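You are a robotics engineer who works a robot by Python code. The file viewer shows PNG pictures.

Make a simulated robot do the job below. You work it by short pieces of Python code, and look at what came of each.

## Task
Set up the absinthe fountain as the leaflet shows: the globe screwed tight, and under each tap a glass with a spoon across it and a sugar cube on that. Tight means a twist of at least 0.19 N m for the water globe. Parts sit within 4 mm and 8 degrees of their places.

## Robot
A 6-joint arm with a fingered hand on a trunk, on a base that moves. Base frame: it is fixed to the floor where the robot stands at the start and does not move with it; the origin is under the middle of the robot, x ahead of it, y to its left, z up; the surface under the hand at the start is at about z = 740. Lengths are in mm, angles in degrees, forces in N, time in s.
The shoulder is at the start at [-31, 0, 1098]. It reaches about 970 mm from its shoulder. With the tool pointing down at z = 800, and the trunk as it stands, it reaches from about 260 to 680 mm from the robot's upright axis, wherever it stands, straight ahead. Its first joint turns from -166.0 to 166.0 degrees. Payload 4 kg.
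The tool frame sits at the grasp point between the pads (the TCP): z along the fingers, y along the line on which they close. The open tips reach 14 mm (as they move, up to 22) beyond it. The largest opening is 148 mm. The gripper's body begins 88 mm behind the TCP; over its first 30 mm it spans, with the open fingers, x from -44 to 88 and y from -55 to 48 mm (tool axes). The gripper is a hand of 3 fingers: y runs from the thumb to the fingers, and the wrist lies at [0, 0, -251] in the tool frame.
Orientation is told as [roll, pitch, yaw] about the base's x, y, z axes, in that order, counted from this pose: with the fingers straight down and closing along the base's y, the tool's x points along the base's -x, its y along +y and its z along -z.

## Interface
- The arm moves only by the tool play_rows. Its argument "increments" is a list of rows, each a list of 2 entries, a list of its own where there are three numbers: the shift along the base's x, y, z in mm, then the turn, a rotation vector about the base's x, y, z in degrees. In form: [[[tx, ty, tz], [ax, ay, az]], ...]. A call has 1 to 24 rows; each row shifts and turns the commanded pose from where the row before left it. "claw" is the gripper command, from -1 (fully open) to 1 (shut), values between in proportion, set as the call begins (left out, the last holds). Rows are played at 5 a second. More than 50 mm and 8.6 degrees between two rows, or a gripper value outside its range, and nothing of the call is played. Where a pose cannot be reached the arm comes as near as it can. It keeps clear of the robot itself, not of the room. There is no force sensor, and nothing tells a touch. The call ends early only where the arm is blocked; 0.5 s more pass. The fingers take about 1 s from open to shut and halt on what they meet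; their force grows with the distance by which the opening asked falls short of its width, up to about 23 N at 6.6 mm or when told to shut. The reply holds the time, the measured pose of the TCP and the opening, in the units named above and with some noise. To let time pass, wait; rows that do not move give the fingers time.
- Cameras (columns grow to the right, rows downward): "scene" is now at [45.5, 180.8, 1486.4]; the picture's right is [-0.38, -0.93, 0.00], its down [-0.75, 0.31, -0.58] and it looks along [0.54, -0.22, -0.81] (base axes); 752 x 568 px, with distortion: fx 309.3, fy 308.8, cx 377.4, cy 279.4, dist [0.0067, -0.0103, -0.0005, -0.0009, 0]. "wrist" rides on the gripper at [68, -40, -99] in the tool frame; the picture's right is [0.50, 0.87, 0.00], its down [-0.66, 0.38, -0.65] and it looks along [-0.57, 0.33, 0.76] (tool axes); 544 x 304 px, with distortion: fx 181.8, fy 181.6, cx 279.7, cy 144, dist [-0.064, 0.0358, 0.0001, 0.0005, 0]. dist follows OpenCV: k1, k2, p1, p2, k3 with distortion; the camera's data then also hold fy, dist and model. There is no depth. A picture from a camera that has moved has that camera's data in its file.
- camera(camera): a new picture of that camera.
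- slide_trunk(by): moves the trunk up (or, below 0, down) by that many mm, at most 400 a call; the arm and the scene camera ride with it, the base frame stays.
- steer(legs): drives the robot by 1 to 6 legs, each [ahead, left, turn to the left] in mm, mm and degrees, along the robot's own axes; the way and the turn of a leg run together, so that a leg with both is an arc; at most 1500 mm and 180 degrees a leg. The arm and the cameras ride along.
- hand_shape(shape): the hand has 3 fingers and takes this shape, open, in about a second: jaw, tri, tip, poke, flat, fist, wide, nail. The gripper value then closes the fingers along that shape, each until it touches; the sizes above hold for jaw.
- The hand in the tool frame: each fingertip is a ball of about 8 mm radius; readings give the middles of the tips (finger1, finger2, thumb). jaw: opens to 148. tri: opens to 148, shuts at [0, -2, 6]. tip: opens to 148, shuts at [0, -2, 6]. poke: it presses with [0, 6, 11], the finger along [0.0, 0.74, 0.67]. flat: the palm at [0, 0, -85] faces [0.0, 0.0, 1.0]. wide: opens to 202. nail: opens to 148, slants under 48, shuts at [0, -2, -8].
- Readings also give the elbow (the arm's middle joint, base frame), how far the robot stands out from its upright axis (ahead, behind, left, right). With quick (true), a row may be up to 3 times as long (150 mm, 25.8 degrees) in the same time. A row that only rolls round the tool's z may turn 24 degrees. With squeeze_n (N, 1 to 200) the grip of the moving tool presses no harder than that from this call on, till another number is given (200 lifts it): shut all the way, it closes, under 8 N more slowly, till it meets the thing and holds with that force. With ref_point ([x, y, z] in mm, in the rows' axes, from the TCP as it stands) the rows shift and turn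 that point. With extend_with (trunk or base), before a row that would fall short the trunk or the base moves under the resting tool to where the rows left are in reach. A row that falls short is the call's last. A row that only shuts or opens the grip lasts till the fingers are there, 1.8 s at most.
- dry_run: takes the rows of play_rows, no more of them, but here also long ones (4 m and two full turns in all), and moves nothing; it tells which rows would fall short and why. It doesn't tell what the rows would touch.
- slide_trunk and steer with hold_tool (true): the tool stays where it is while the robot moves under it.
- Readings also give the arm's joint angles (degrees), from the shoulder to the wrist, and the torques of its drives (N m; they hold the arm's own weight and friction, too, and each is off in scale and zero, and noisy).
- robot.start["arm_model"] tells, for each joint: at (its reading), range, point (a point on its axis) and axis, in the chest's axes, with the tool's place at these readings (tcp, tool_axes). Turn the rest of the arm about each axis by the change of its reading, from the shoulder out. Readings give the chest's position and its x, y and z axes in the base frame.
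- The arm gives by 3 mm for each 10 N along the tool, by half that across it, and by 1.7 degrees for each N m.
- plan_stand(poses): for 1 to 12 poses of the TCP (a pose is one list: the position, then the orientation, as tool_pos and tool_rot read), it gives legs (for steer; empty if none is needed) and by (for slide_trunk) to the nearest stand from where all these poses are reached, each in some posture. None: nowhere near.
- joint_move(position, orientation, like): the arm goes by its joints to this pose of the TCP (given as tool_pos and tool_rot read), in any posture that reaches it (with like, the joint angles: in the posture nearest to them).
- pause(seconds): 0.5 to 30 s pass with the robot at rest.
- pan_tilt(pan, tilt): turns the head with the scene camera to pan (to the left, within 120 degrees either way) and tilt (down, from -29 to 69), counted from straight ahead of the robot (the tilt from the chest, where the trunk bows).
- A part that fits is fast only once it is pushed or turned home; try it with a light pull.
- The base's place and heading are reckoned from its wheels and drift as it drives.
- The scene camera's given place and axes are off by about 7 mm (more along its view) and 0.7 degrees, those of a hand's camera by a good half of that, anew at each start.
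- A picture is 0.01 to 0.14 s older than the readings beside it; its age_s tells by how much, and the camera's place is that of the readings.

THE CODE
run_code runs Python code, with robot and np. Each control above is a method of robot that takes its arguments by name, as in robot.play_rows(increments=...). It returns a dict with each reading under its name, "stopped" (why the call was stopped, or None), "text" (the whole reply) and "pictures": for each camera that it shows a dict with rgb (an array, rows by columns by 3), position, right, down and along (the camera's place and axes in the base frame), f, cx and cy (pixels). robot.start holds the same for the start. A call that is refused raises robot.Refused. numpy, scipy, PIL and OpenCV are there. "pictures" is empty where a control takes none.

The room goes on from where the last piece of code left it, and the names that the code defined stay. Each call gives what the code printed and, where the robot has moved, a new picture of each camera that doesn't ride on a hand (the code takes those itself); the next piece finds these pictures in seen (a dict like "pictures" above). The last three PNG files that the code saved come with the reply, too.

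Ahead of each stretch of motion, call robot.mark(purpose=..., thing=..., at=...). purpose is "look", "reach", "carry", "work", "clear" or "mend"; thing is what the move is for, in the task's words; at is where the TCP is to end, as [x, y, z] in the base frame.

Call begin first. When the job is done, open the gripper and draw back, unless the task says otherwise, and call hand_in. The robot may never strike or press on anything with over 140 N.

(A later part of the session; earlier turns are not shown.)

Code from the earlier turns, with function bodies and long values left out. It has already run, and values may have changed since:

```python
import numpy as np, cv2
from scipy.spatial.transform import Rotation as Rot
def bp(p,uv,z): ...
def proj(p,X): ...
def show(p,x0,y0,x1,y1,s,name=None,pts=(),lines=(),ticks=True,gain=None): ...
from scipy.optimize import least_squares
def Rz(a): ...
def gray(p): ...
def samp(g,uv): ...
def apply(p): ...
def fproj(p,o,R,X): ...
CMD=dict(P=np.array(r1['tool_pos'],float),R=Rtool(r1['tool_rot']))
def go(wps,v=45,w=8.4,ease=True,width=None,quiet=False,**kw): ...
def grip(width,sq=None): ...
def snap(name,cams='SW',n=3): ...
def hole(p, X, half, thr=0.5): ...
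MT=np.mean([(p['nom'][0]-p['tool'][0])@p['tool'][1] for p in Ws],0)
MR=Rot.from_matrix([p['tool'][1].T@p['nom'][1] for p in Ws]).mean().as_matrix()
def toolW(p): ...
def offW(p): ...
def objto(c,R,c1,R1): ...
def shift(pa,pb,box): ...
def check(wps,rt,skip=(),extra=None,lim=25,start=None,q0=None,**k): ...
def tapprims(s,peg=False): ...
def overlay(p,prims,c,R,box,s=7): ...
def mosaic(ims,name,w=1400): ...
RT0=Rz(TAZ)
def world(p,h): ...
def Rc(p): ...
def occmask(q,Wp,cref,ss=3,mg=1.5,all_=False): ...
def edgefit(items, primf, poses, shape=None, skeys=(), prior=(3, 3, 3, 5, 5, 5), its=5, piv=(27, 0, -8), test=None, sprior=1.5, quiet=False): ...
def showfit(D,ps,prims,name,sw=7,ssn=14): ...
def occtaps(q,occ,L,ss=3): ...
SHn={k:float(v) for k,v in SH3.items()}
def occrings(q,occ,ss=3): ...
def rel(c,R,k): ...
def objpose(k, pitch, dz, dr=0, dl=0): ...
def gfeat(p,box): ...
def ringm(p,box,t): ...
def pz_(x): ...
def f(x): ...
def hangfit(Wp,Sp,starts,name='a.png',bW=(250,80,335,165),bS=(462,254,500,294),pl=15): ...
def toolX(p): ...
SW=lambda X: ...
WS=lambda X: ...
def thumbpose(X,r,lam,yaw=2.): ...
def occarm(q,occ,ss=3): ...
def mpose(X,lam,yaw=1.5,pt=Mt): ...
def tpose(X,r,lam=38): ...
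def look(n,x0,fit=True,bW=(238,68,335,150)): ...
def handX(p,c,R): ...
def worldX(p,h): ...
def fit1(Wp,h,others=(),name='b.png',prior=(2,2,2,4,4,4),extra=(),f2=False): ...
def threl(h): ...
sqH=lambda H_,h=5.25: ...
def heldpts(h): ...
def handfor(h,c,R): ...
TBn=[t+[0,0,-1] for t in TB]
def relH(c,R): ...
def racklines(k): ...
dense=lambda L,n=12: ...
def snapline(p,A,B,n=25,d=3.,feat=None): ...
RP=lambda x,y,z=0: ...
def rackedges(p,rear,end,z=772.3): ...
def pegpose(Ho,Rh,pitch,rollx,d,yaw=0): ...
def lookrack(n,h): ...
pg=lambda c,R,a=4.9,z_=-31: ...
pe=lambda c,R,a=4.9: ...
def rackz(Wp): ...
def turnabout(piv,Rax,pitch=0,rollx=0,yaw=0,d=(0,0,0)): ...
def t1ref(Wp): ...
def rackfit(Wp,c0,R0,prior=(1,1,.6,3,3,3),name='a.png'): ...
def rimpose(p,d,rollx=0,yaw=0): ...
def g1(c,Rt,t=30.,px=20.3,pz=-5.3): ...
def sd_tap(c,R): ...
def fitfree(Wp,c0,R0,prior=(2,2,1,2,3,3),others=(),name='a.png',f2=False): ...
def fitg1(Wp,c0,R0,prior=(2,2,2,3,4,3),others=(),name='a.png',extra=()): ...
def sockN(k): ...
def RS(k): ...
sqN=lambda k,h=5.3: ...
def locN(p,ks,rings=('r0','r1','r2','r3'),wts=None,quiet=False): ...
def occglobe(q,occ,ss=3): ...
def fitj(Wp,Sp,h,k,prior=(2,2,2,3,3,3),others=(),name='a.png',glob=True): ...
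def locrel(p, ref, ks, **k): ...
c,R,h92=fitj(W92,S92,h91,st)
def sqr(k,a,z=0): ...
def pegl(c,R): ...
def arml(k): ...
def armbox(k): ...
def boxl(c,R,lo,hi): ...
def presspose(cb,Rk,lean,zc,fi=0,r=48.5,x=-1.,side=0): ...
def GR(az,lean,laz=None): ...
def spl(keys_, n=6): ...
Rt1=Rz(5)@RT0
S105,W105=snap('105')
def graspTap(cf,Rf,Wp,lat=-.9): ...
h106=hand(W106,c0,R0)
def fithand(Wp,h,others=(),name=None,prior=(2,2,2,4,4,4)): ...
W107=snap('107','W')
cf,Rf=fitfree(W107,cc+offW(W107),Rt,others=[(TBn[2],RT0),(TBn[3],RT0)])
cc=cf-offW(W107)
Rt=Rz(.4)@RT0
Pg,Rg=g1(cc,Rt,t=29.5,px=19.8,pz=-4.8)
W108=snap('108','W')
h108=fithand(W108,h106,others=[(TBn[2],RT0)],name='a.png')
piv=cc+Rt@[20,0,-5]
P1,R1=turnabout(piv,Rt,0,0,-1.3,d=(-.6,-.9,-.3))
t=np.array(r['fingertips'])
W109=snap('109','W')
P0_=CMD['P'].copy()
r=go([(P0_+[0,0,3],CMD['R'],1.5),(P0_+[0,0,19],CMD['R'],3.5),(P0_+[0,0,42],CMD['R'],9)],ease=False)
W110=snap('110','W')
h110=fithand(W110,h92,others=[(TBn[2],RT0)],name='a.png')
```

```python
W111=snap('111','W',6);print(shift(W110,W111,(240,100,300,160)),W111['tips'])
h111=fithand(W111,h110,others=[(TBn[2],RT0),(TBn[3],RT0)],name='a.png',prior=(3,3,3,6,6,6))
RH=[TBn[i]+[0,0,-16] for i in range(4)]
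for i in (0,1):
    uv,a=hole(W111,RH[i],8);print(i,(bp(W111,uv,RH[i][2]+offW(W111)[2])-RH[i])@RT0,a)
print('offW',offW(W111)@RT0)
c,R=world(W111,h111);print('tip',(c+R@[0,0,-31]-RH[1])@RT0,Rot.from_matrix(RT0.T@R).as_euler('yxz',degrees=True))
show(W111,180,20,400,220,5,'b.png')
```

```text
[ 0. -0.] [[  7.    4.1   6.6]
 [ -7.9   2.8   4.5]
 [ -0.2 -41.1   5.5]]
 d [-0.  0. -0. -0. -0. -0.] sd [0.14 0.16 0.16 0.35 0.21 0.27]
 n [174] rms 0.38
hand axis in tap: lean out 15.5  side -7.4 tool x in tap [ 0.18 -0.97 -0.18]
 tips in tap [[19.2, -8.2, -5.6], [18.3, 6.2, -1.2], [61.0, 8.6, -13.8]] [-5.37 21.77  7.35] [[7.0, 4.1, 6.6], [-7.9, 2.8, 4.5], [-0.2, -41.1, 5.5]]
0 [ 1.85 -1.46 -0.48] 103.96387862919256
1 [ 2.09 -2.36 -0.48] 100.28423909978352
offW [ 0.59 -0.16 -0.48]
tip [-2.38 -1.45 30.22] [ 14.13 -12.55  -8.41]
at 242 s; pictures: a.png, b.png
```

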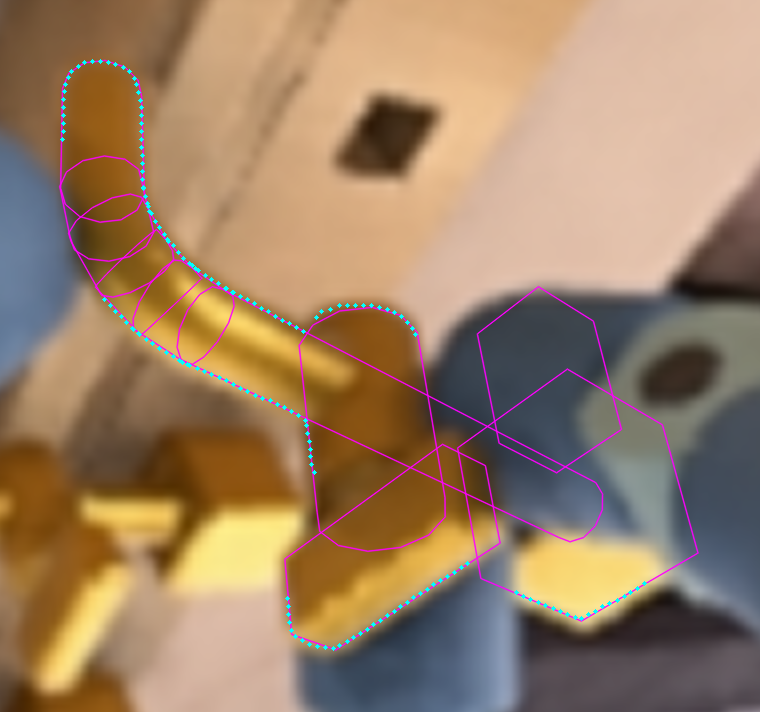

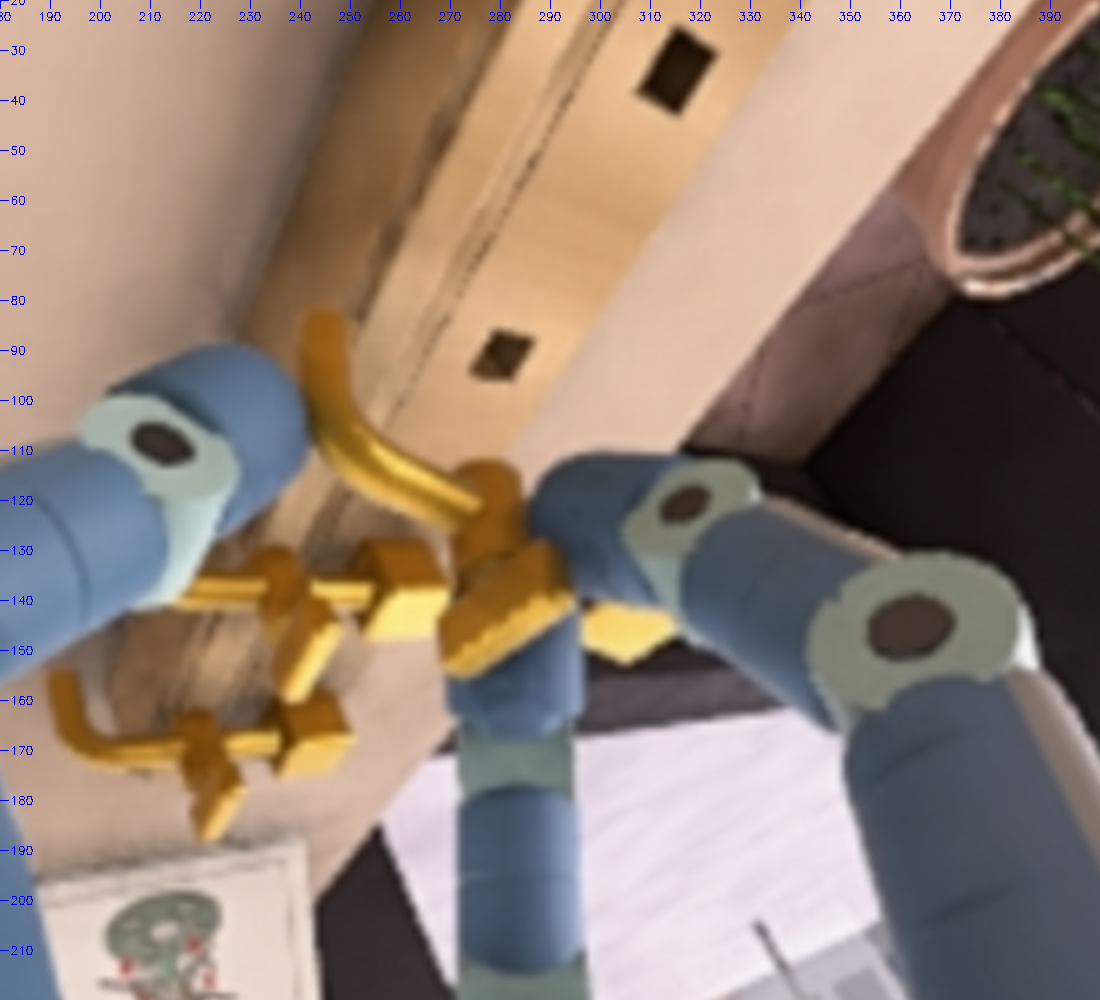

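```python
def fitn(Wp,c0,R0,others,all_=True,name=None,prior=(2,2,2,.7,.7,2)):
    for i in range(2):
        ps,s=edgefit([(Wp,0,occtaps(Wp,occmask(Wp,Wp,c0,all_=all_),others))],lambda s:tapprims(s),[(c0,R0)],SHn,prior=prior,test=lambda ci,co:(ci>45)&(ci-co>30),piv=(20,0,-8),quiet=i==0);c0,R0=ps[0]
    if name: showfit(edgefit.D,ps,tapprims(s,True),name,sw=8)
    return c0,R0
for Wp,t1 in ((W105,None),(W107,(cf,Rf)),(W111,(c,R))):
    if t1 is None: t1=fitfree(Wp,TBn[1],Rt1,others=[(TBn[2],RT0),(TBn[3],RT0)],name=None)
    c2,R2=fitn(Wp,TBn[2]+offW(Wp)*(Wp is W111)+RT0@[1.5,-1,.5],RT0,[t1,(TBn[3],RT0)],name='a.png')
    print(Wp['name'],'tap2',(c2-TBn[2])@RT0,Rot.from_matrix(RT0.T@R2).as_euler('yxz',degrees=True),'tap1',(t1[0]-TBn[1])@RT0)
    uv,a=hole(Wp,RH[0],8);print('   hole0 at z(tap2)',(bp(Wp,uv,c2[2]-16)-RH[0])@RT0,a,uv)
uv0,uv1=hole(W111,RH[0],8)[0],hole(W111,RH[1],8)[0]
for dz in(-1,0,1,2): print(dz,(bp(W111,uv0,772.4+dz)-RH[0])@RT0,(bp(W111,uv1,772.4+dz)-RH[1])@RT0)
```

```text
d [ 0.1  -0.06  0.07 -0.01 -0.03 -0.04] sd [0.2  0.14 0.19 0.31 0.2  0.16]
 n [246] rms 0.32
 d [-0.16  0.18 -0.14  0.21  0.18  0.17] sd [0.25 0.29 0.24 0.43 0.23 0.28]
 n [209] rms 0.34
W105 tap2 [ 0.76 -0.22  0.09] [0.98 0.79 1.09] tap1 [ 2.   -1.42  0.78]
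   hole0 at z(tap2) [ 3.44 -1.09  0.09] 103.3208929323078 [339.8   55.45]
 d [ 0.02 -0.02  0.01 -0.07  0.03  0.03] sd [0.22 0.32 0.21 0.4  0.22 0.31]
 n [202] rms 0.39
W107 tap2 [ 2.34 -1.31  0.62] [ 0.37 -0.21  0.1 ] tap1 [ 2.9  -1.97  1.14]
   hole0 at z(tap2) [ 3.36 -1.72  0.62] 105.21056745375289 [347.09  63.57]
 d [-0.43  0.55 -0.5   0.18  0.22  0.15] sd [0.46 0.61 0.57 0.58 0.29 0.36]
 n [132] rms 0.44
W111 tap2 [-0.91  0.87 -2.78] [0.77 0.52 0.43] tap1 [ 6.06  3.9  43.56]
   hole0 at z(tap2) [-0.28 -1.24 -2.78] 103.96387862919256 [315.34  34.39]
-1 [ 1.33 -1.41 -1.04] [ 1.57 -2.05 -1.04]
0 [ 2.26 -1.51 -0.04] [ 2.49 -2.6  -0.04]
1 [ 3.18 -1.6   0.96] [ 3.42 -3.15  0.96]
2 [ 4.11 -1.7   1.96] [ 4.34 -3.7   1.96]
at 242 s; pictures: a.png
```

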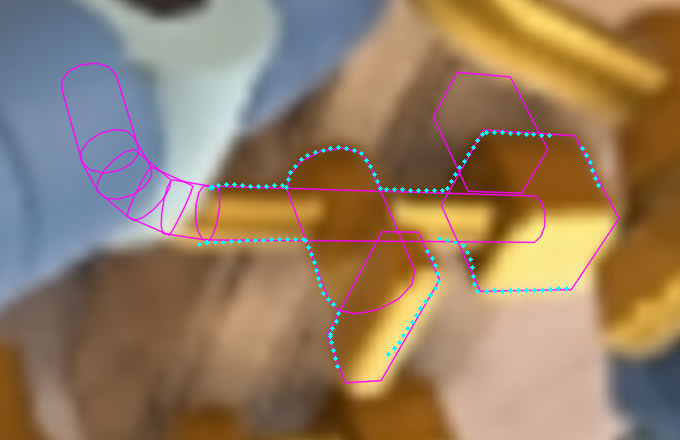

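```python
robot.mark(purpose='mend',thing='tap 2',at=np.round(RH[1]+RT0@[25,0,15]).tolist())
Hw=RH[1]+RT0@[1.0,-1.7,-1.5]      # hole in this picture's frame
c1,R1=pegpose(Hw,RT0,2,0,[0,0,7])
P1,Rr=objto(c,R,c1,R1)
cm,Rm=pegpose(Hw,RT0,4,-2,[0,0,17],yaw=-1)
Pm,Rmm=objto(c,R,cm,Rm)
rt=np.hypot(W111['tips'][:,0],W111['tips'][:,1])
check([(Pm,Rmm),(P1,Rr)],rt,skip=('tap1',),lim=25,v=4,w=2.5)
r=go([(Pm,Rmm),(P1,Rr)],v=4,w=2.5)
W112,S112=snap('112','WS',4);print(shift(W111,W112,(268,125,298,158)))
h112=fithand(W112,h111,others=[(TBn[2],RT0),(TBn[3],RT0)],name='a.png')
c,R=world(W112,h112);print('tip',(c+R@[0,0,-31]-RH[1])@RT0,Rot.from_matrix(RT0.T@R).as_euler('yxz',degrees=True),'offW',offW(W112)@RT0)
c2,R2=fitn(W112,TBn[2]+RT0@[1,-.5,-.5],RT0,[(c,R),(TBn[3],RT0)],name='c.png');print('tap2',(c2-TBn[2])@RT0)
show(W112,200,20,400,190,6,'b.png')
```

```text
rows 11 ikerr 0.0 armclear 196 qmin [ -29.   37.  104.   13.   12. -110.] qmax [-23.  39. 106.  62.  19. -69.] maxstep 11.1
   {'rack': (20.4, 'f3tip', [424.0, 333.0, 809.0])}
t 245.0 pos [424.3, 333.3, 810.1] rot [15.5, -10.6, 28.6] err [0.32 0.54 0.7 ] [-0.08 -0.04 -0.32] w 33.5  
  tips [[7.5, 5.9, 5.9], [-8.1, 4.4, 5.8], [-0.2, -40.0, 5.3]] q [-28.8, 38.5, 0.0, 104.2, 11.9, 12.4, -67.7] tau [-0.96, -19.75, -0.36, -4.53, -0.11, -0.24, 0.01]
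[ 0.71 -1.38]
 d [ 0.   -0.01  0.01 -0.01  0.01  0.02] sd [0.13 0.18 0.18 0.39 0.23 0.3 ]
 n [171] rms 0.36
hand axis in tap: lean out 12.5  side -9.1 tool x in tap [ 0.15 -0.97 -0.19]
 tips in tap [[18.0, -8.5, -4.6], [17.1, 6.9, -1.7], [61.3, 7.5, -10.9]] [-4.37 22.53  6.7 ] [[7.5, 5.9, 5.9], [-8.1, 4.4, 5.8], [-0.2, -40.0, 5.3]]
tip [ 0.63 -3.19  6.26] [ 4.52 -1.22  1.98] offW [ 2.04  0.36 -0.2 ]
 d [-0.09  0.12 -0.1   0.06  0.06 -0.01] sd [0.42 0.59 0.47 0.54 0.25 0.36]
 n [123] rms 0.32
tap2 [ 0.84  0.29 -1.19]
at 245 s; pictures: scene, a.png, c.png, b.png
```

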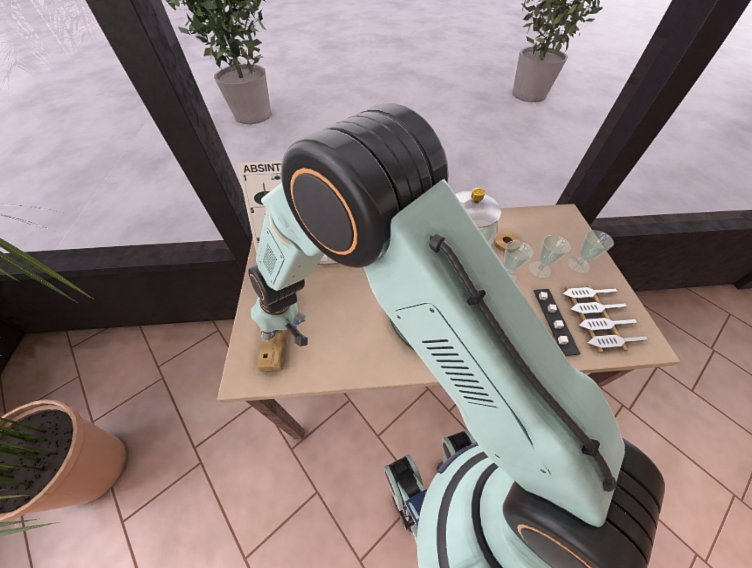

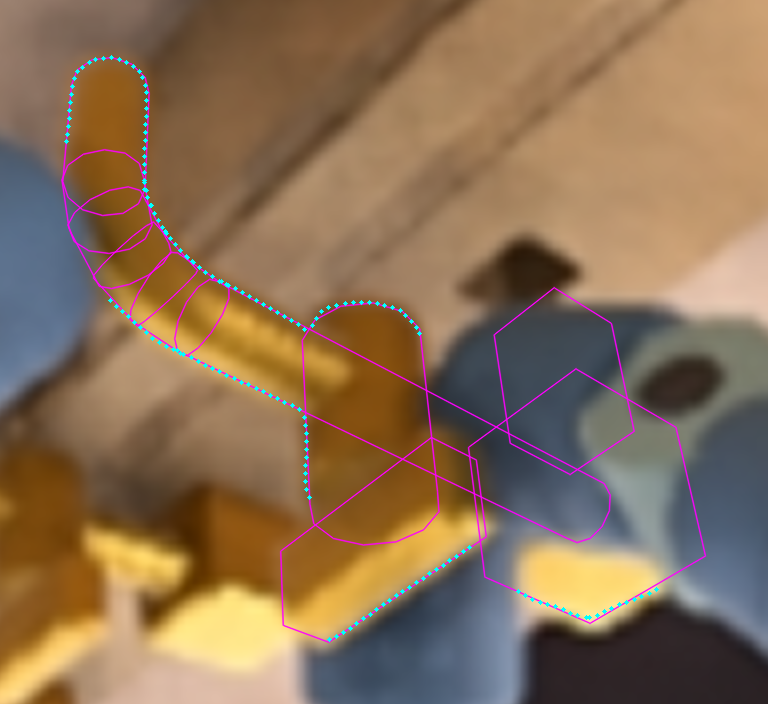

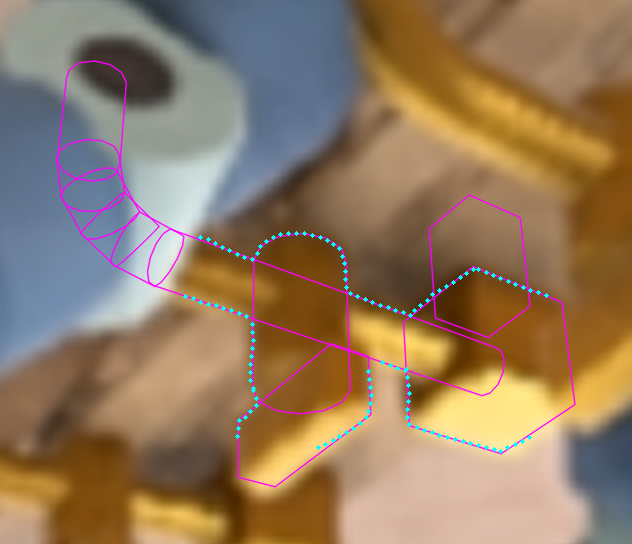

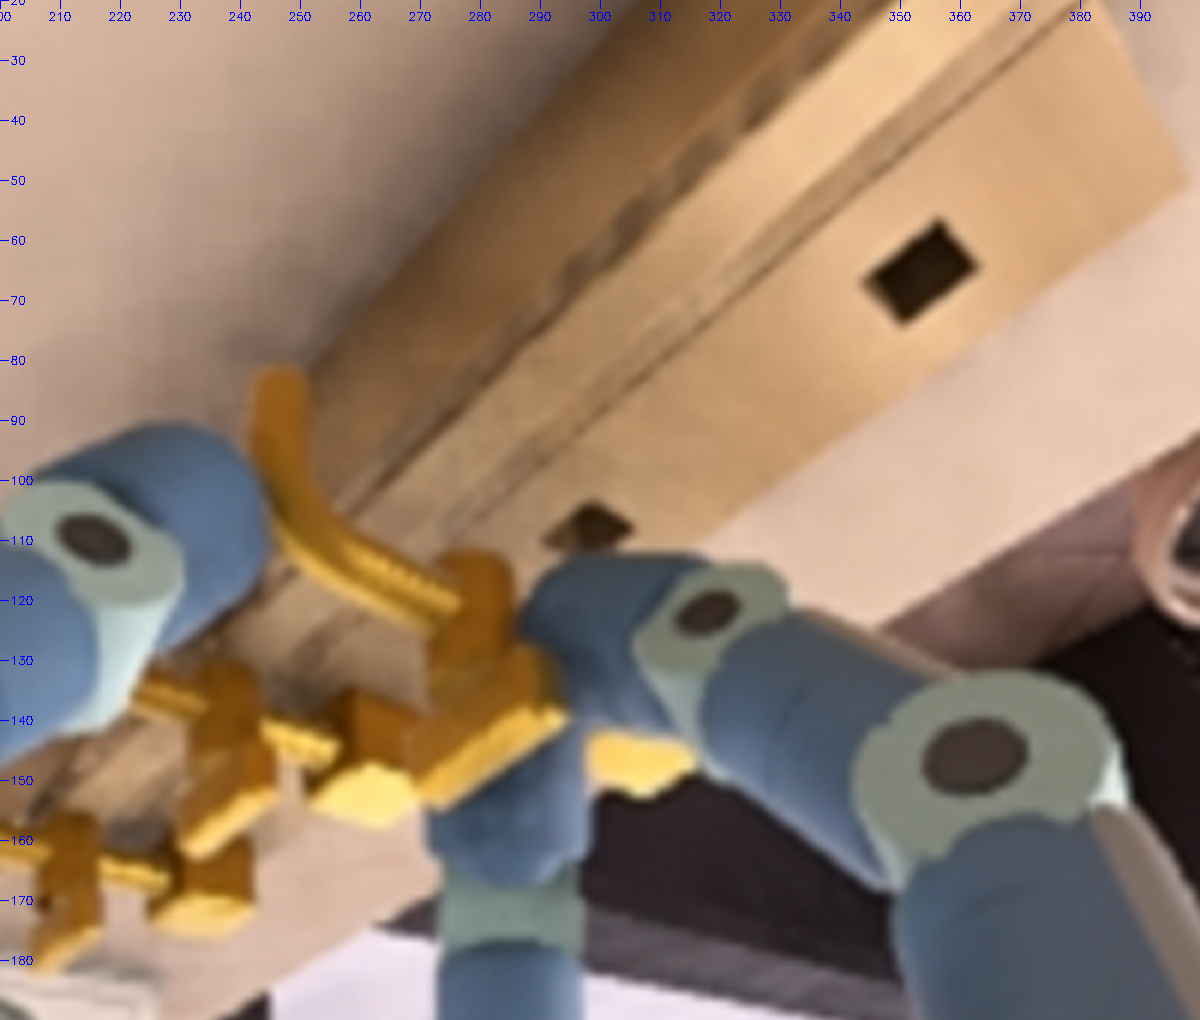

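```python
W112b=snap('112b','W',12);W112b['nom']=W112['nom'];apply(W112b)
def sqedges(p,C,Rk,a,sides=(0,1,2,3),occ=None,d=2.2):
    # edge points of a dark square hole: returns (local point, local normal, measured pixel, pixel normal)
    out=[];g=gray(p)
    for s_ in sides:
        n=Rz(90*s_)[:,0];t=Rz(90*s_)[:,1]
        for f in np.linspace(-.65,.65,7):
            L=n*a+t*a*f;uv=proj(p,C+Rk@L);tt=proj(p,C+Rk@(L+t*.5))-uv;N=np.array([tt[1],-tt[0]]);N/=np.linalg.norm(N)
            if N@(proj(p,C+Rk@(L+n*.5))-uv)<0: N=-N
            ss=np.linspace(-d,d,45);Q=uv+ss[:,None]*N
            if occ is not None and occ(Q): continue
            v=samp(g,Q);dv=np.gradient(v,ss);dv=np.clip(dv-.3*dv.max(),0,None)
            if v[-1]-v[0]<12: continue
            out.append((L,uv+N*(dv@ss)/dv.sum(),N))
    return out
def isblue(p): return lambda Q:(samp(p['rgb'][...,2].astype(float)-p['rgb'][...,0],Q)>-4).any()
def rackfit(p,x0,idx=(0,1),sp=None):
    x=np.r_[x0,5.1]
    for it in range(4):
        E=[(i,e) for i in idx for e in sqedges(p,RH[i]+RT0@x[:3],RT0,x[3],occ=isblue(p))];a0=x[3]
        f=lambda y:np.r_[[(proj(p,RH[i]+RT0@(y[:3]+e[0]*y[3]/a0))-e[1])@e[2]/.2 for i,e in E],[] if sp is None else (y[2]-sp[0])/sp[1]]
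        so=least_squares(f,x,loss='soft_l1');x=so.x
    print(p['name'],'rack',x,'n',[sum(i==j for j,e in E) for i in idx],'sd',np.sqrt(np.diag(np.linalg.inv(so.jac.T@so.jac))).round(2),'rms',np.sqrt(np.mean(so.fun**2)).round(2));return x
x111=rackfit(W111,[.5,-1.3,-2]);x112=rackfit(W112b,[1.5,-.8,-1.2])
for dz in(-2,-1,0): rackfit(W112b,[1.5,-.8,dz],idx=(1,),sp=(dz,.01))
def sq3(C,Rk,a): return C+np.array([[a,a,0],[-a,a,0],[-a,-a,0],[a,-a,0],[a,a,0]])@Rk.T
def pegl(c,R,a=4.55):
    B=np.array([[a,a,-31],[-a,a,-31],[-a,-a,-31],[a,-a,-31],[a,a,-31]]);return [c+B@R.T]+[c+np.array([b,b+[0,0,15]])@R.T for b in B[:4]]
bw=(284,97,316,123)
mosaic([show(W112b,*bw,20,gain=(0,170)),show(W112b,*bw,20,gain=(0,170),lines=[sq3(RH[1]+RT0@x112[:3],RT0,x112[3])]+pegl(c,R))],'a.png')
print('tip rel hole',(c+R@[0,0,-31]-RH[1])@RT0-x112[:3])
print(np.stack([proj(W112,RH[1]+RT0[:,i])-proj(W112,RH[1]) for i in range(3)],1))
u=proj(S112,RH[1]);b=(int(u[0]-25),int(u[1]-25),int(u[0]+25),int(u[1]+35))
mosaic([show(S112,*b,12),overlay(S112,tapprims(SHn,True),c-RT0@x112[:3],R,b,12)],'b.png')
```

```text
W111 rack [-0.02 -1.21 -2.54  5.28] n [28, 28] sd [0.17 0.05 0.18 0.03] rms 0.65
W112b rack [ 1.28 -1.26 -1.95  5.26] n [28, 22] sd [0.17 0.05 0.17 0.03] rms 0.79
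W112b rack [ 1.37 -1.25 -2.    5.25] n [23] sd [0.09 0.09 0.01 0.07] rms 1.43
W112b rack [ 2.34 -1.87 -1.    5.21] n [23] sd [0.09 0.09 0.01 0.07] rms 1.42
W112b rack [ 3.31 -2.5   0.    5.16] n [23] sd [0.09 0.09 0.01 0.07] rms 1.43
tip rel hole [-0.64 -1.93  8.21]
[[-0.74 -0.81  0.21]
 [-0.43  0.63  0.84]]
at 245 s; pictures: a.png, b.png
```

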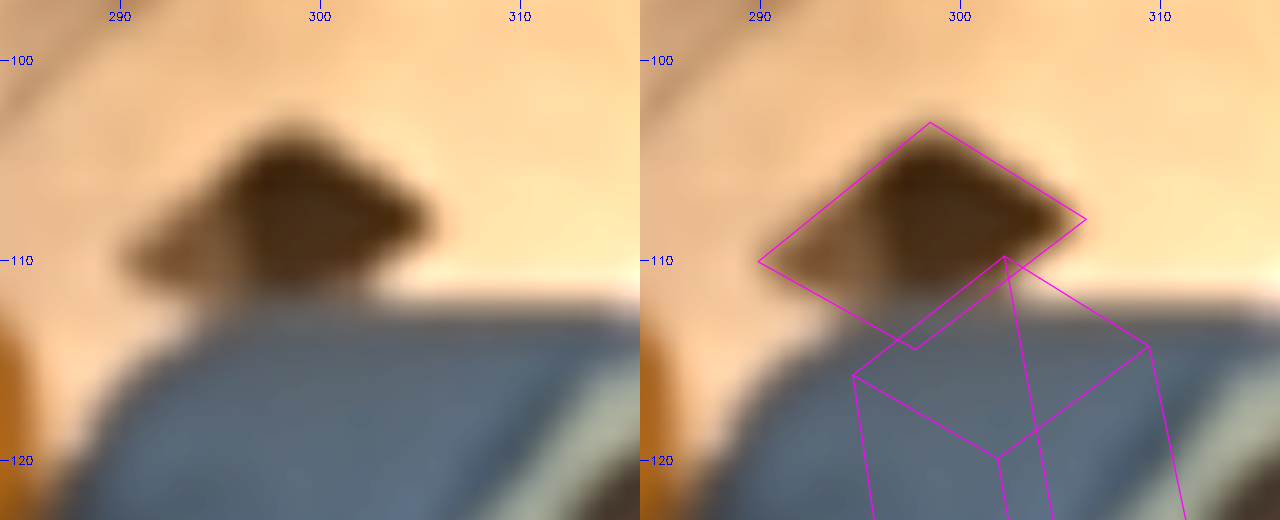

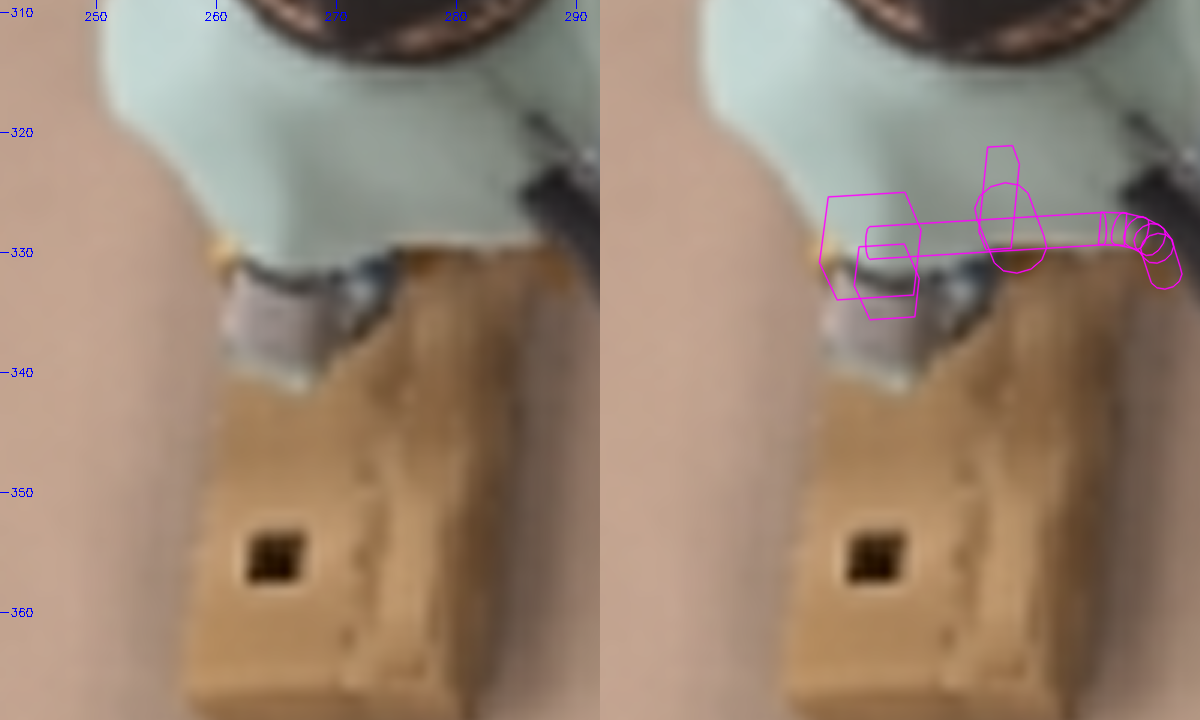

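```python
Hw=RH[1]+RT0@x112[:3]
c1,R1=pegpose(Hw,RT0,2.5,-.3,[.1,-.3,2.0],yaw=.4)
P1,Rr=objto(c,R,c1,R1)
r=go([(P1,Rr)],v=2.3,w=1.5,ease=False)
W113=snap('113','W',10);print(shift(W112b,W113,(268,125,298,158)))
h113=fithand(W113,h112,others=[(TBn[2],RT0),(TBn[3],RT0)],name='b.png')
c,R=world(W113,h113);print(Rot.from_matrix(RT0.T@R).as_euler('yxz',degrees=True),'offW',offW(W113)@RT0)
x0=x112[:3]+(offW(W113)-offW(W112))@RT0
x113=rackfit(W113,x0,sp=(x0[2],.5));print(x0,'tip rel hole',(c+R@[0,0,-31]-RH[1])@RT0-x113[:3])
mosaic([show(W113,*bw,20,gain=(0,170)),show(W113,*bw,20,gain=(0,170),lines=[sq3(RH[1]+RT0@x113[:3],RT0,x113[3])]+pegl(c,R))],'a.png')
```

```text
t 246.0 pos [423.5, 333.5, 804.6] rot [13.8, -11.3, 27.8] err [-0.78  0.24  0.6 ] [0.38 0.15 0.16] w 33.5  
  tips [[7.5, 5.9, 5.9], [-8.1, 4.4, 5.8], [-0.2, -40.0, 5.3]] q [-29.9, 39.4, 0.0, 103.6, -0.4, 12.2, -54.2] tau [-1.8, -19.21, -0.41, -4.84, -0.09, -0.2, -0.01]
[ 0.03 -0.06]
 d [-0.  0. -0.  0.  0. -0.] sd [0.13 0.17 0.17 0.38 0.21 0.27]
 n [170] rms 0.29
hand axis in tap: lean out 12.1  side -8.8 tool x in tap [ 0.15 -0.97 -0.19]
 tips in tap [[18.0, -8.5, -4.6], [17.1, 6.9, -1.9], [61.3, 7.4, -10.7]] [-4.29 22.51  6.47] [[7.5, 5.9, 5.9], [-8.1, 4.4, 5.8], [-0.2, -40.0, 5.3]]
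[ 3.23 -0.06  0.94] offW [ 1.58  0.51 -0.11]
Traceback (most recent call last):
  File "code191", line 9, in <module>
    x113=rackfit(W113,x0,sp=(x0[2],.5));print(x0,'tip rel hole',(c+R@[0,0,-31]-RH[1])@RT0-x113[:3])
  File "code190", line 23, in rackfit
    print(p['name'],'rack',x,'n',[sum(i==j for j,e in E) for i in idx],'sd',np.sqrt(np.diag(np.linalg.inv(so.jac.T@so.jac))).round(2),'rms',np.sqrt(np.mean(so.fun**2)).round(2));return x
                                                                                            ~~~~~~~~~~~~~^^^^^^^^^^^^^^^^^
numpy.linalg.LinAlgError: Singular matrix
at 246 s; pictures: scene, b.png
```

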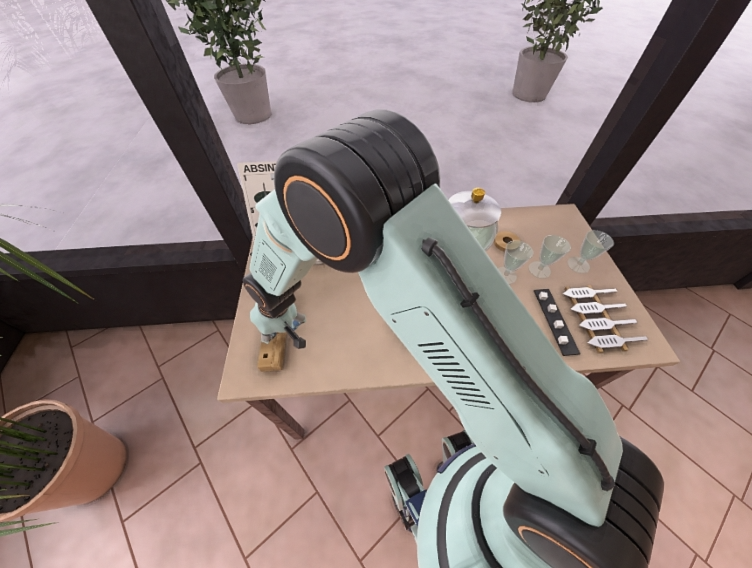

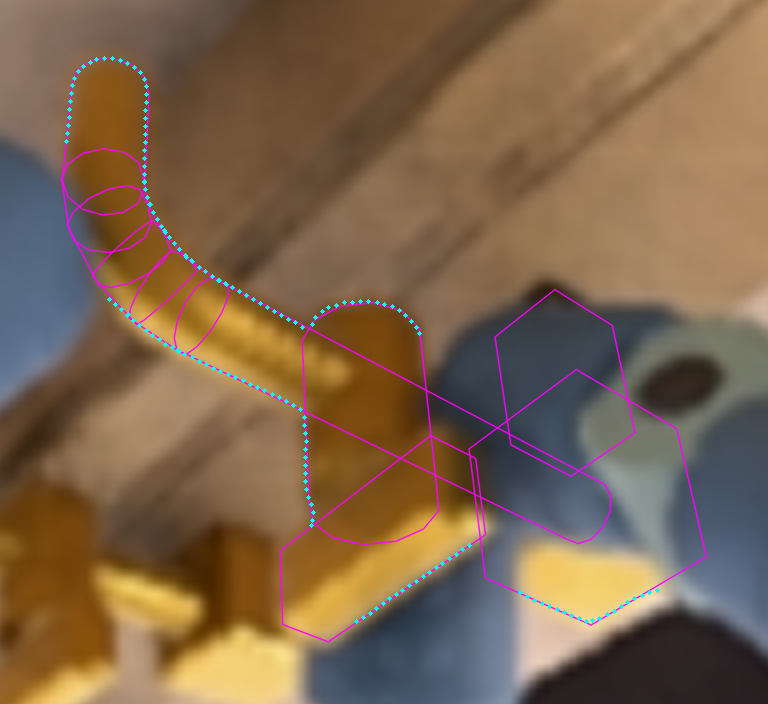

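```python
uv,a=hole(W113,RH[0]+RT0@x0,8);print(uv,a,(bp(W113,uv,772.4+x0[2])-RH[0])@RT0,x0)
print(samp(W113['rgb'][...,2].astype(float)-W113['rgb'][...,0],uv[None]))
def isblue(p): return lambda Q:(samp(p['rgb'][...,2].astype(float)-p['rgb'][...,0],Q)>2).any()
x0[:2]=((bp(W113,uv,772.4+x0[2])-RH[0])@RT0)[:2]
try: x113=rackfit(W113,x0,sp=(x0[2],.5))
except Exception as e: print(e);x113=np.r_[x0,5.26]
print('tip rel hole',(c+R@[0,0,-31]-RH[1])@RT0-x113[:3])
mosaic([show(W113,*bw,20,gain=(0,170)),show(W113,*bw,20,gain=(0,170),lines=[sq3(RH[1]+RT0@x113[:3],RT0,x113[3])]+pegl(c,R)),show(W113,335,50,385,90,12,lines=[sq3(RH[0]+RT0@x113[:3],RT0,x113[3])])],'a.png')
```

```text
[358.5   71.29] 121.79767150534134 [-5.7   0.21 -7.3 ] [ 0.44 -0.67 -7.26]
[-29.35]
W113 rack [-0.03 -0.55 -1.61  5.35] n [28, 6] sd [0.22 0.06 0.22 0.03] rms 2.01
tip rel hole [ 0.6  -1.    2.01]
at 246 s; pictures: a.png
```

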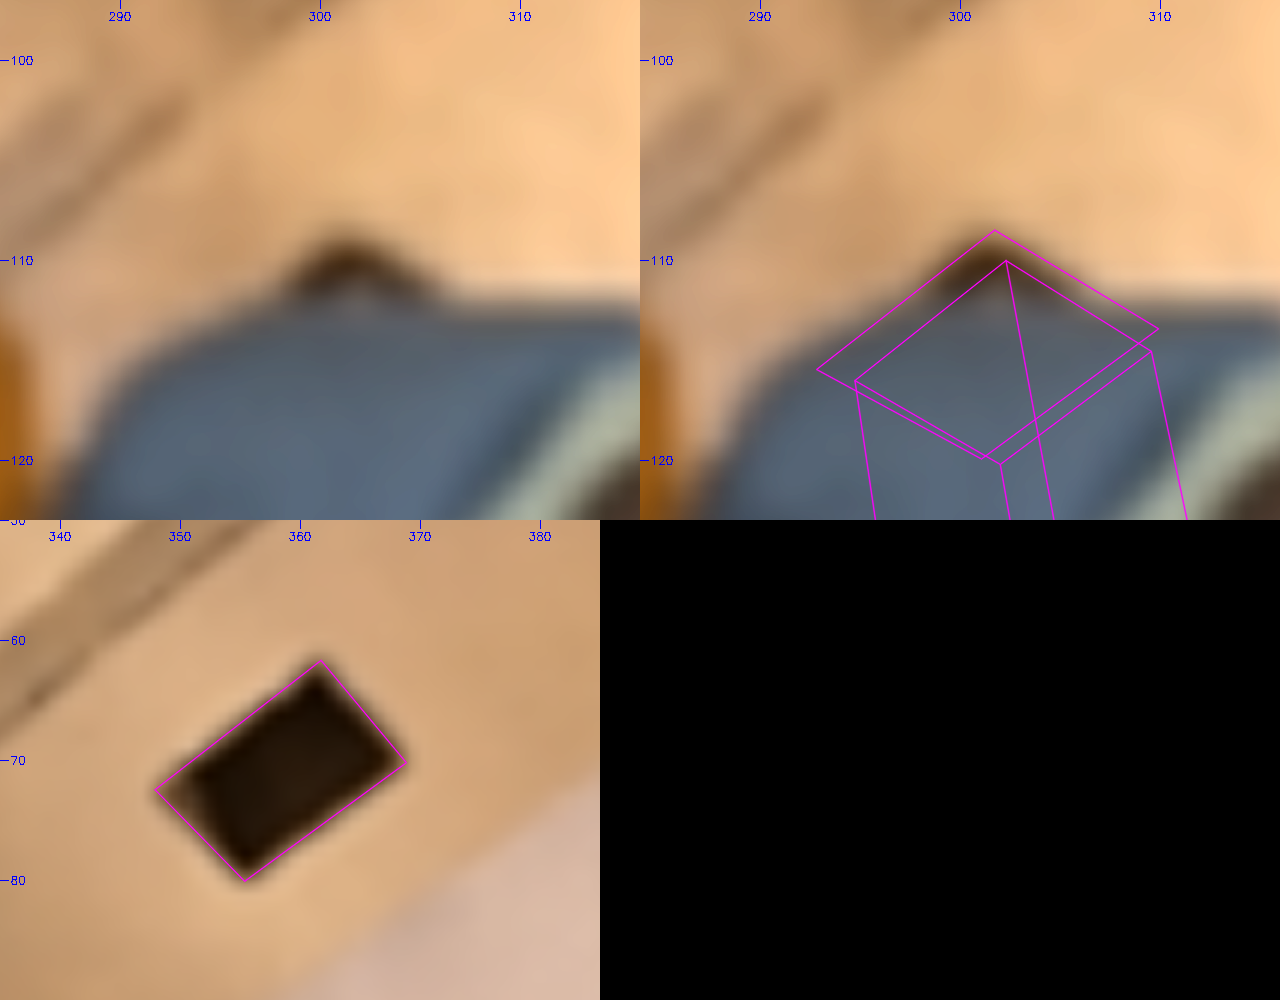

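```python
P1=CMD['P']+RT0@[-.3,.7,-.6]
r=go([(P1,CMD['R']),(P1+[0,0,-3.6],CMD['R'])],v=1.3,ease=False)
W114=snap('114','W',8);print(shift(W113,W114,(268,125,298,158)),shift(W113,W114,(298,140,316,154)))
h114=fithand(W114,h113,others=[(TBn[2],RT0),(TBn[3],RT0)],name='b.png')
c,R=world(W114,h114);print(Rot.from_matrix(RT0.T@R).as_euler('yxz',degrees=True),'offW',offW(W114)@RT0)
x114=rackfit(W114,x113[:3],idx=(0,),sp=(x113[2],.5));print('tip rel hole',(c+R@[0,0,-31]-RH[1])@RT0-x114[:3])
```

```text
t 246.9 pos [424.6, 331.6, 801.5] rot [13.8, -11.3, 27.8] err [-0.28 -2.16  1.7 ] [0.38 0.15 0.16] w 33.5  
  tips [[7.5, 5.9, 5.9], [-7.6, 3.3, 4.9], [-0.2, -40.0, 5.3]] q [-29.8, 39.7, 0.0, 103.4, -0.2, 12.0, -54.5] tau [-1.78, -18.56, -0.21, -4.73, 0.05, -0.47, -0.13]
[-0.66 -0.1 ] [0.75 0.43]
 d [ 0. -0.  0. -0.  0.  0.] sd [0.12 0.17 0.17 0.39 0.19 0.27]
 n [171] rms 0.30
hand axis in tap: lean out 10.8  side -10.1 tool x in tap [ 0.14 -0.97 -0.2 ]
 tips in tap [[17.6, -8.3, -5.1], [18.2, 6.6, -1.5], [61.3, 6.9, -10.0]] [-3.96 22.35  5.68] [[7.5, 5.9, 5.9], [-7.6, 3.3, 4.9], [-0.2, -40.0, 5.3]]
[ 4.46 -0.98  2.02] offW [0.29 0.15 3.15]
W114 rack [-2.76 -1.   -1.61  5.32] n [28] sd [0.51 0.08 0.5  0.04] rms 0.67
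tip rel hole [ 1.52 -1.14  1.8 ]
at 247 s; pictures: scene, b.png
```

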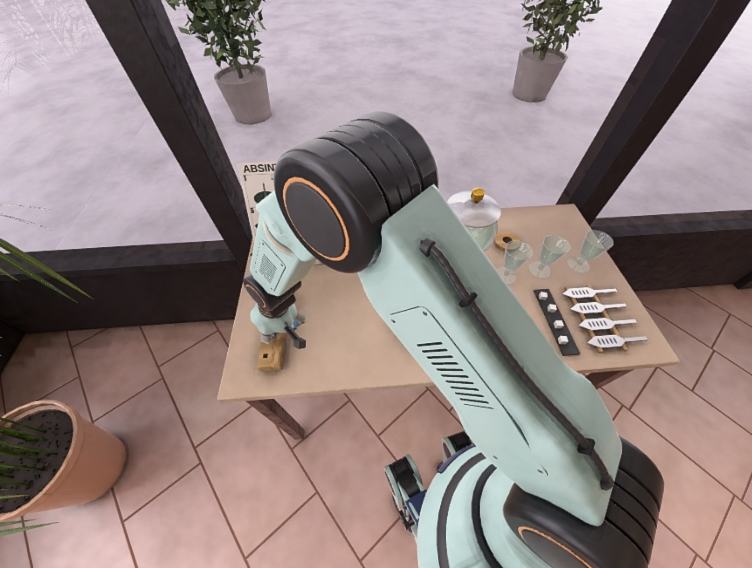

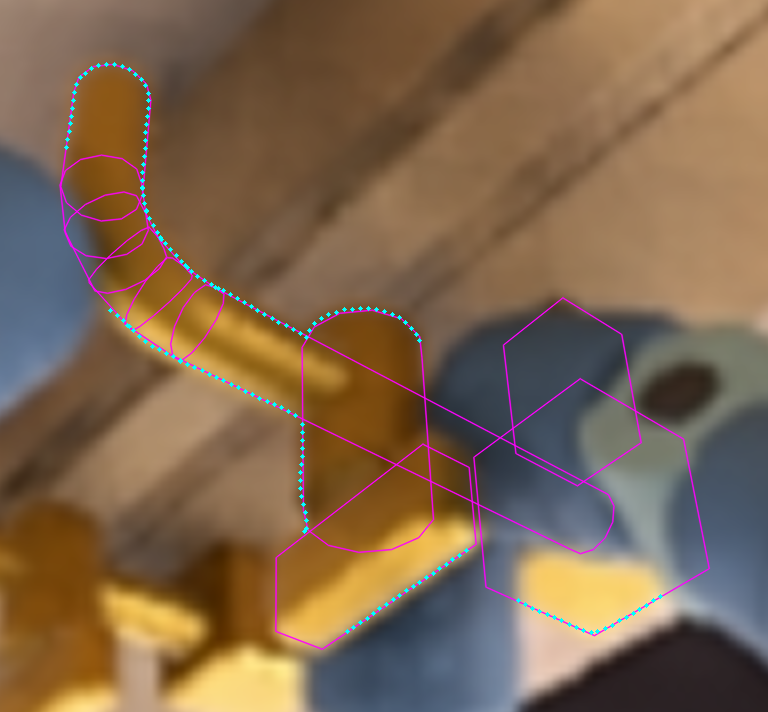

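```python
def dmove(pa,pb,Xs,half=9,rot=.1):
    # true camera motion between two near pictures, from fixed points Xs (given in pa's frame)
    ob=[]
    for X in Xs:
        u=proj(pa,X);b=(int(u[0]-half),int(u[1]-half),int(u[0]+half),int(u[1]+half));s=shift(pa,pb,b);ob.append((X,u+s))
    o0,R0=pa['position'],Rc(pa);dR=Rc(pb)@R0.T
    def f(x):
        R=Rot.from_rotvec(np.radians(x[3:])).as_matrix()@Rc(pb)
        return np.r_[np.concatenate([(fproj(pa,o0+x[:3],R,X[None])[0]-u)/.1 for X,u in ob]),x[3:]/rot]
    so=least_squares(f,np.zeros(6),loss='soft_l1');print('dmove res',so.fun[:-3].round(1)*.1,'sd',np.sqrt(np.diag(np.linalg.inv(so.jac.T@so.jac))).round(2))
    R=Rot.from_rotvec(np.radians(so.x[3:])).as_matrix()@Rc(pb);Rt=R@MR.T
    return o0+so.x[:3]-Rt@MT,Rt
o=RT0@x113[:3]
Xs=[RH[0]+o,TBn[2]+o+RT0@[28.4,0,8],TBn[3]+o+RT0@[28,0,0],TBn[3]+o+RT0@[0,0,-6],bp(W113,(402,56),772.4-1.6)]
show(W113,180,10,420,200,5,'a.png',pts=Xs)
tp2,Rt2=dmove(W113,W114,Xs[:4]+[Xs[4]],half=8)
print('true move',(tp2-toolW(W113)[0])@RT0)
c,R=tp2+Rt2@h114[0],Rt2@h114[1];print('tip rel hole',(c+R@[0,0,-31]-RH[1])@RT0-x113[:3],Rot.from_matrix(RT0.T@R).as_euler('yxz',degrees=True))
mosaic([show(W113,*bw,20,gain=(0,170)),show(W114,*bw,20,gain=(0,170))],'b.png')
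```

```text
dmove res [ 0.08  0.13 -0.05 -0.02  0.03  0.13 -0.01 -0.24 -0.04 -0.07] sd [0.24 0.2  0.23 0.11 0.06 0.06]
true move [ 2.47  4.97 -2.46]
tip rel hole [2.71 3.12 0.38] [ 4.69 -0.76  2.03]
at 247 s; pictures: a.png, b.png
```

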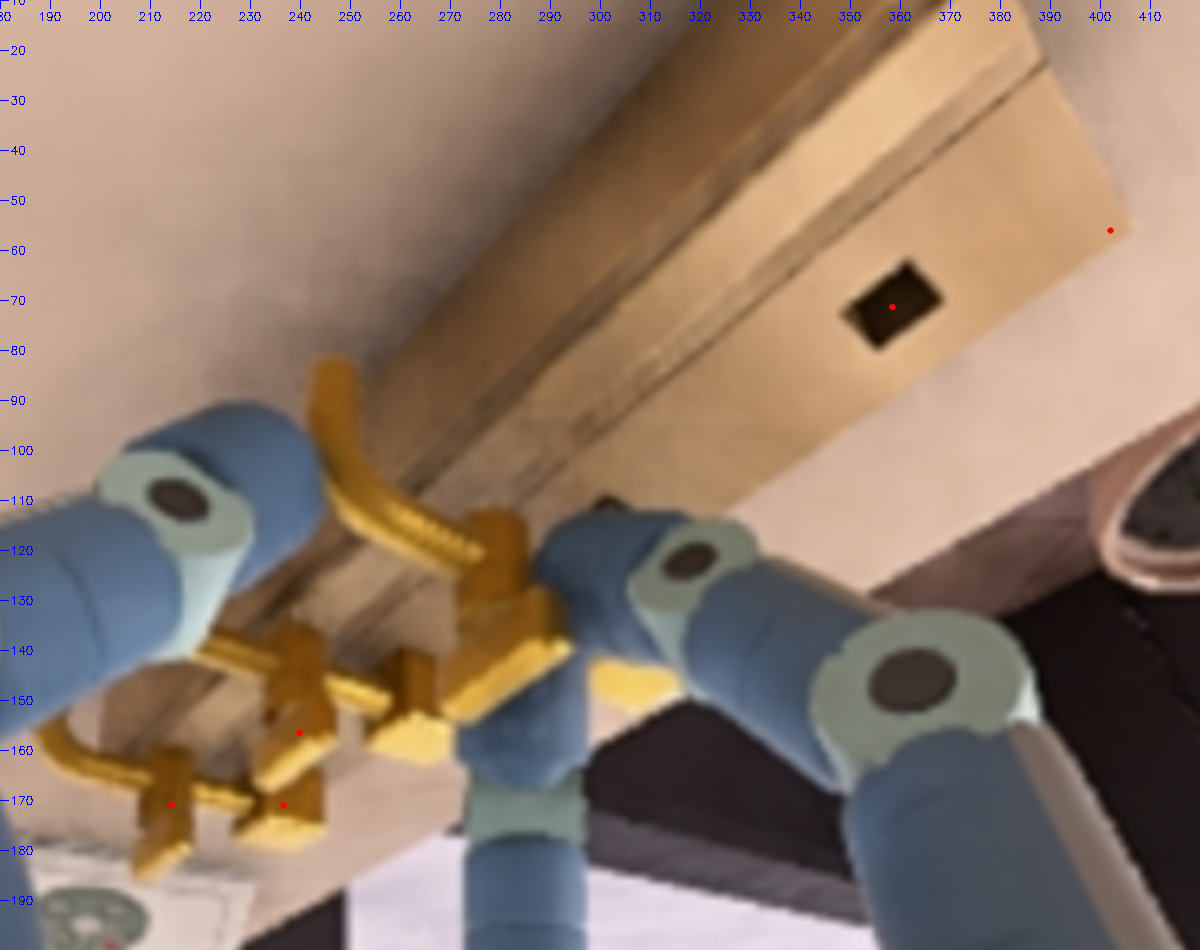

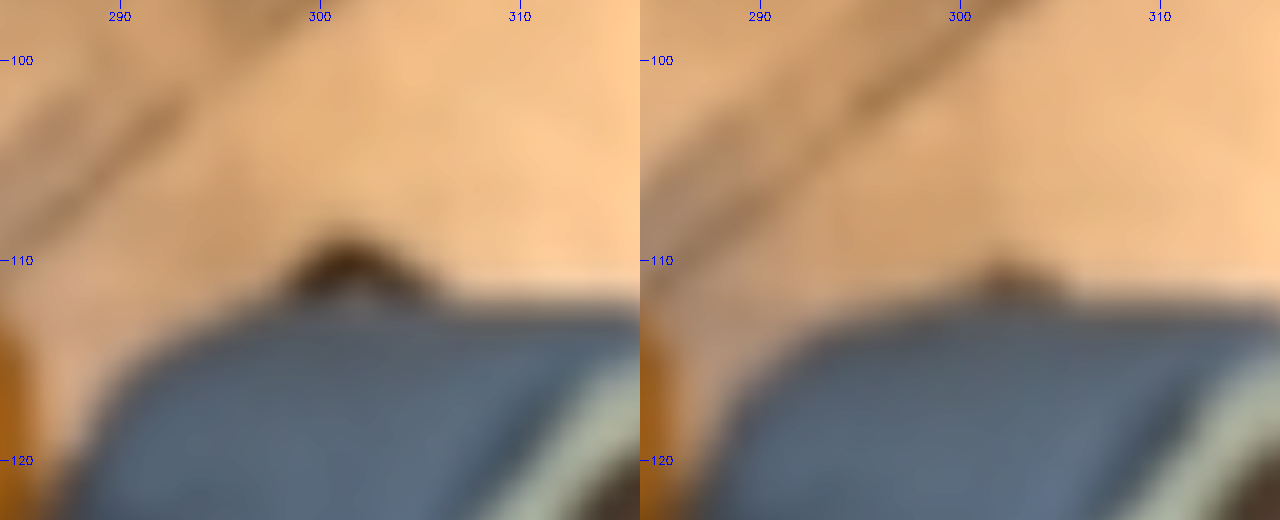

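```python
def dmove(pa,pb,Xs,half=9,rot=.1,Ta=None,init=True):
    ob=[]
    for X in Xs:
        u=proj(pa,X);b=(int(u[0]-half),int(u[1]-half),int(u[0]+half),int(u[1]+half));s=shift(pa,pb,b);ob.append((X,u+s))
    o0,R0=pa['position'],Rc(pa)
    def f(x):
        R=Rot.from_rotvec(np.radians(x[3:])).as_matrix()@Rc(pb)
        return np.r_[np.concatenate([(fproj(pa,o0+x[:3],R,X[None])[0]-u)/.1 for X,u in ob]),x[3:]/rot]
    so=least_squares(f,np.zeros(6),loss='soft_l1');print('dmove res',so.fun[:-3].round(1)*.1,'sd',np.sqrt(np.diag(np.linalg.inv(so.jac.T@so.jac))).round(2))
    dR=Rot.from_rotvec(np.radians(so.x[3:])).as_matrix()@Rc(pb)@R0.T;Ta=Ta or toolW(pa)
    return o0+so.x[:3]+dR@(Ta[0]-o0),dR@Ta[1]
tp2,Rt2=dmove(W113,W114,Xs,half=8)
print('true move',(tp2-toolW(W113)[0])@RT0)
c,R=tp2+Rt2@h114[0],Rt2@h114[1];print('tip rel hole',(c+R@[0,0,-31]-RH[1])@RT0-x113[:3],Rot.from_matrix(RT0.T@R).as_euler('yxz',degrees=True))
```

```text
dmove res [ 0.08  0.13 -0.05 -0.02  0.03  0.13 -0.01 -0.24 -0.04 -0.07] sd [0.24 0.2  0.23 0.11 0.06 0.06]
true move [ 0.03  0.97 -2.14]
tip rel hole [ 0.41 -0.99  0.58] [ 4.43 -1.    2.02]
at 247 s; pictures: none, as the robot has not moved
```

```python
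P0_=CMD['P'].copy()
r=go([(P0_+RT0@[-.2,.3,1.6],CMD['R'],2),(P0_+RT0@[-.6,1.0,1.6],CMD['R'],1),(P0_+RT0@[-.6,1.0,-.4],CMD['R'],1)],ease=False)
W115=snap('115','W',8);print(shift(W114,W115,(268,125,298,158)),shift(W114,W115,(298,140,316,154)))
h115=fithand(W115,h114,others=[(TBn[2],RT0),(TBn[3],RT0)],name='b.png')
tp2,Rt2=dmove(W113,W115,Xs,half=8)
print('true move',(tp2-toolW(W113)[0])@RT0)
c,R=tp2+Rt2@h115[0],Rt2@h115[1];print('tip rel hole',(c+R@[0,0,-31]-RH[1])@RT0-x113[:3],Rot.from_matrix(RT0.T@R).as_euler('yxz',degrees=True))
mosaic([show(W114,*bw,20,gain=(0,170)),show(W115,*bw,20,gain=(0,170))],'a.png')
```

```text
t 248.0 pos [425.3, 332.7, 802.0] rot [13.8, -11.3, 27.8] err [-0.38 -1.96  2.6 ] [0.38 0.15 0.16] w 33.9  
  tips [[6.6, 3.9, 6.2], [-8.2, 2.6, 4.9], [-0.2, -40.0, 5.3]] q [-29.8, 39.8, 0.0, 103.1, -0.4, 12.3, -54.2] tau [-2.16, -18.0, -0.68, -5.03, 0.08, -0.83, -0.06]
[-0.47  0.05] [-0.3  -0.23]
 d [ 0. -0.  0. -0.  0.  0.] sd [0.12 0.18 0.17 0.39 0.2  0.29]
 n [166] rms 0.29
hand axis in tap: lean out 11.0  side -11.3 tool x in tap [ 0.13 -0.97 -0.22]
 tips in tap [[18.7, -6.8, -5.8], [18.3, 7.5, -1.5], [60.7, 6.8, -10.3]] [-3.6  21.88  5.37] [[6.6, 3.9, 6.2], [-8.2, 2.6, 4.9], [-0.2, -40.0, 5.3]]
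dmove res [ 0.11  0.16 -0.02 -0.05 -0.07  0.12  0.04 -0.11 -0.05 -0.06] sd [0.28 0.19 0.22 0.1  0.06 0.07]
true move [-0.75  1.25 -1.93]
tip rel hole [ 0.43 -1.58  0.87] [ 4.1  -2.11  2.55]
at 248 s; pictures: scene, b.png, a.png
```

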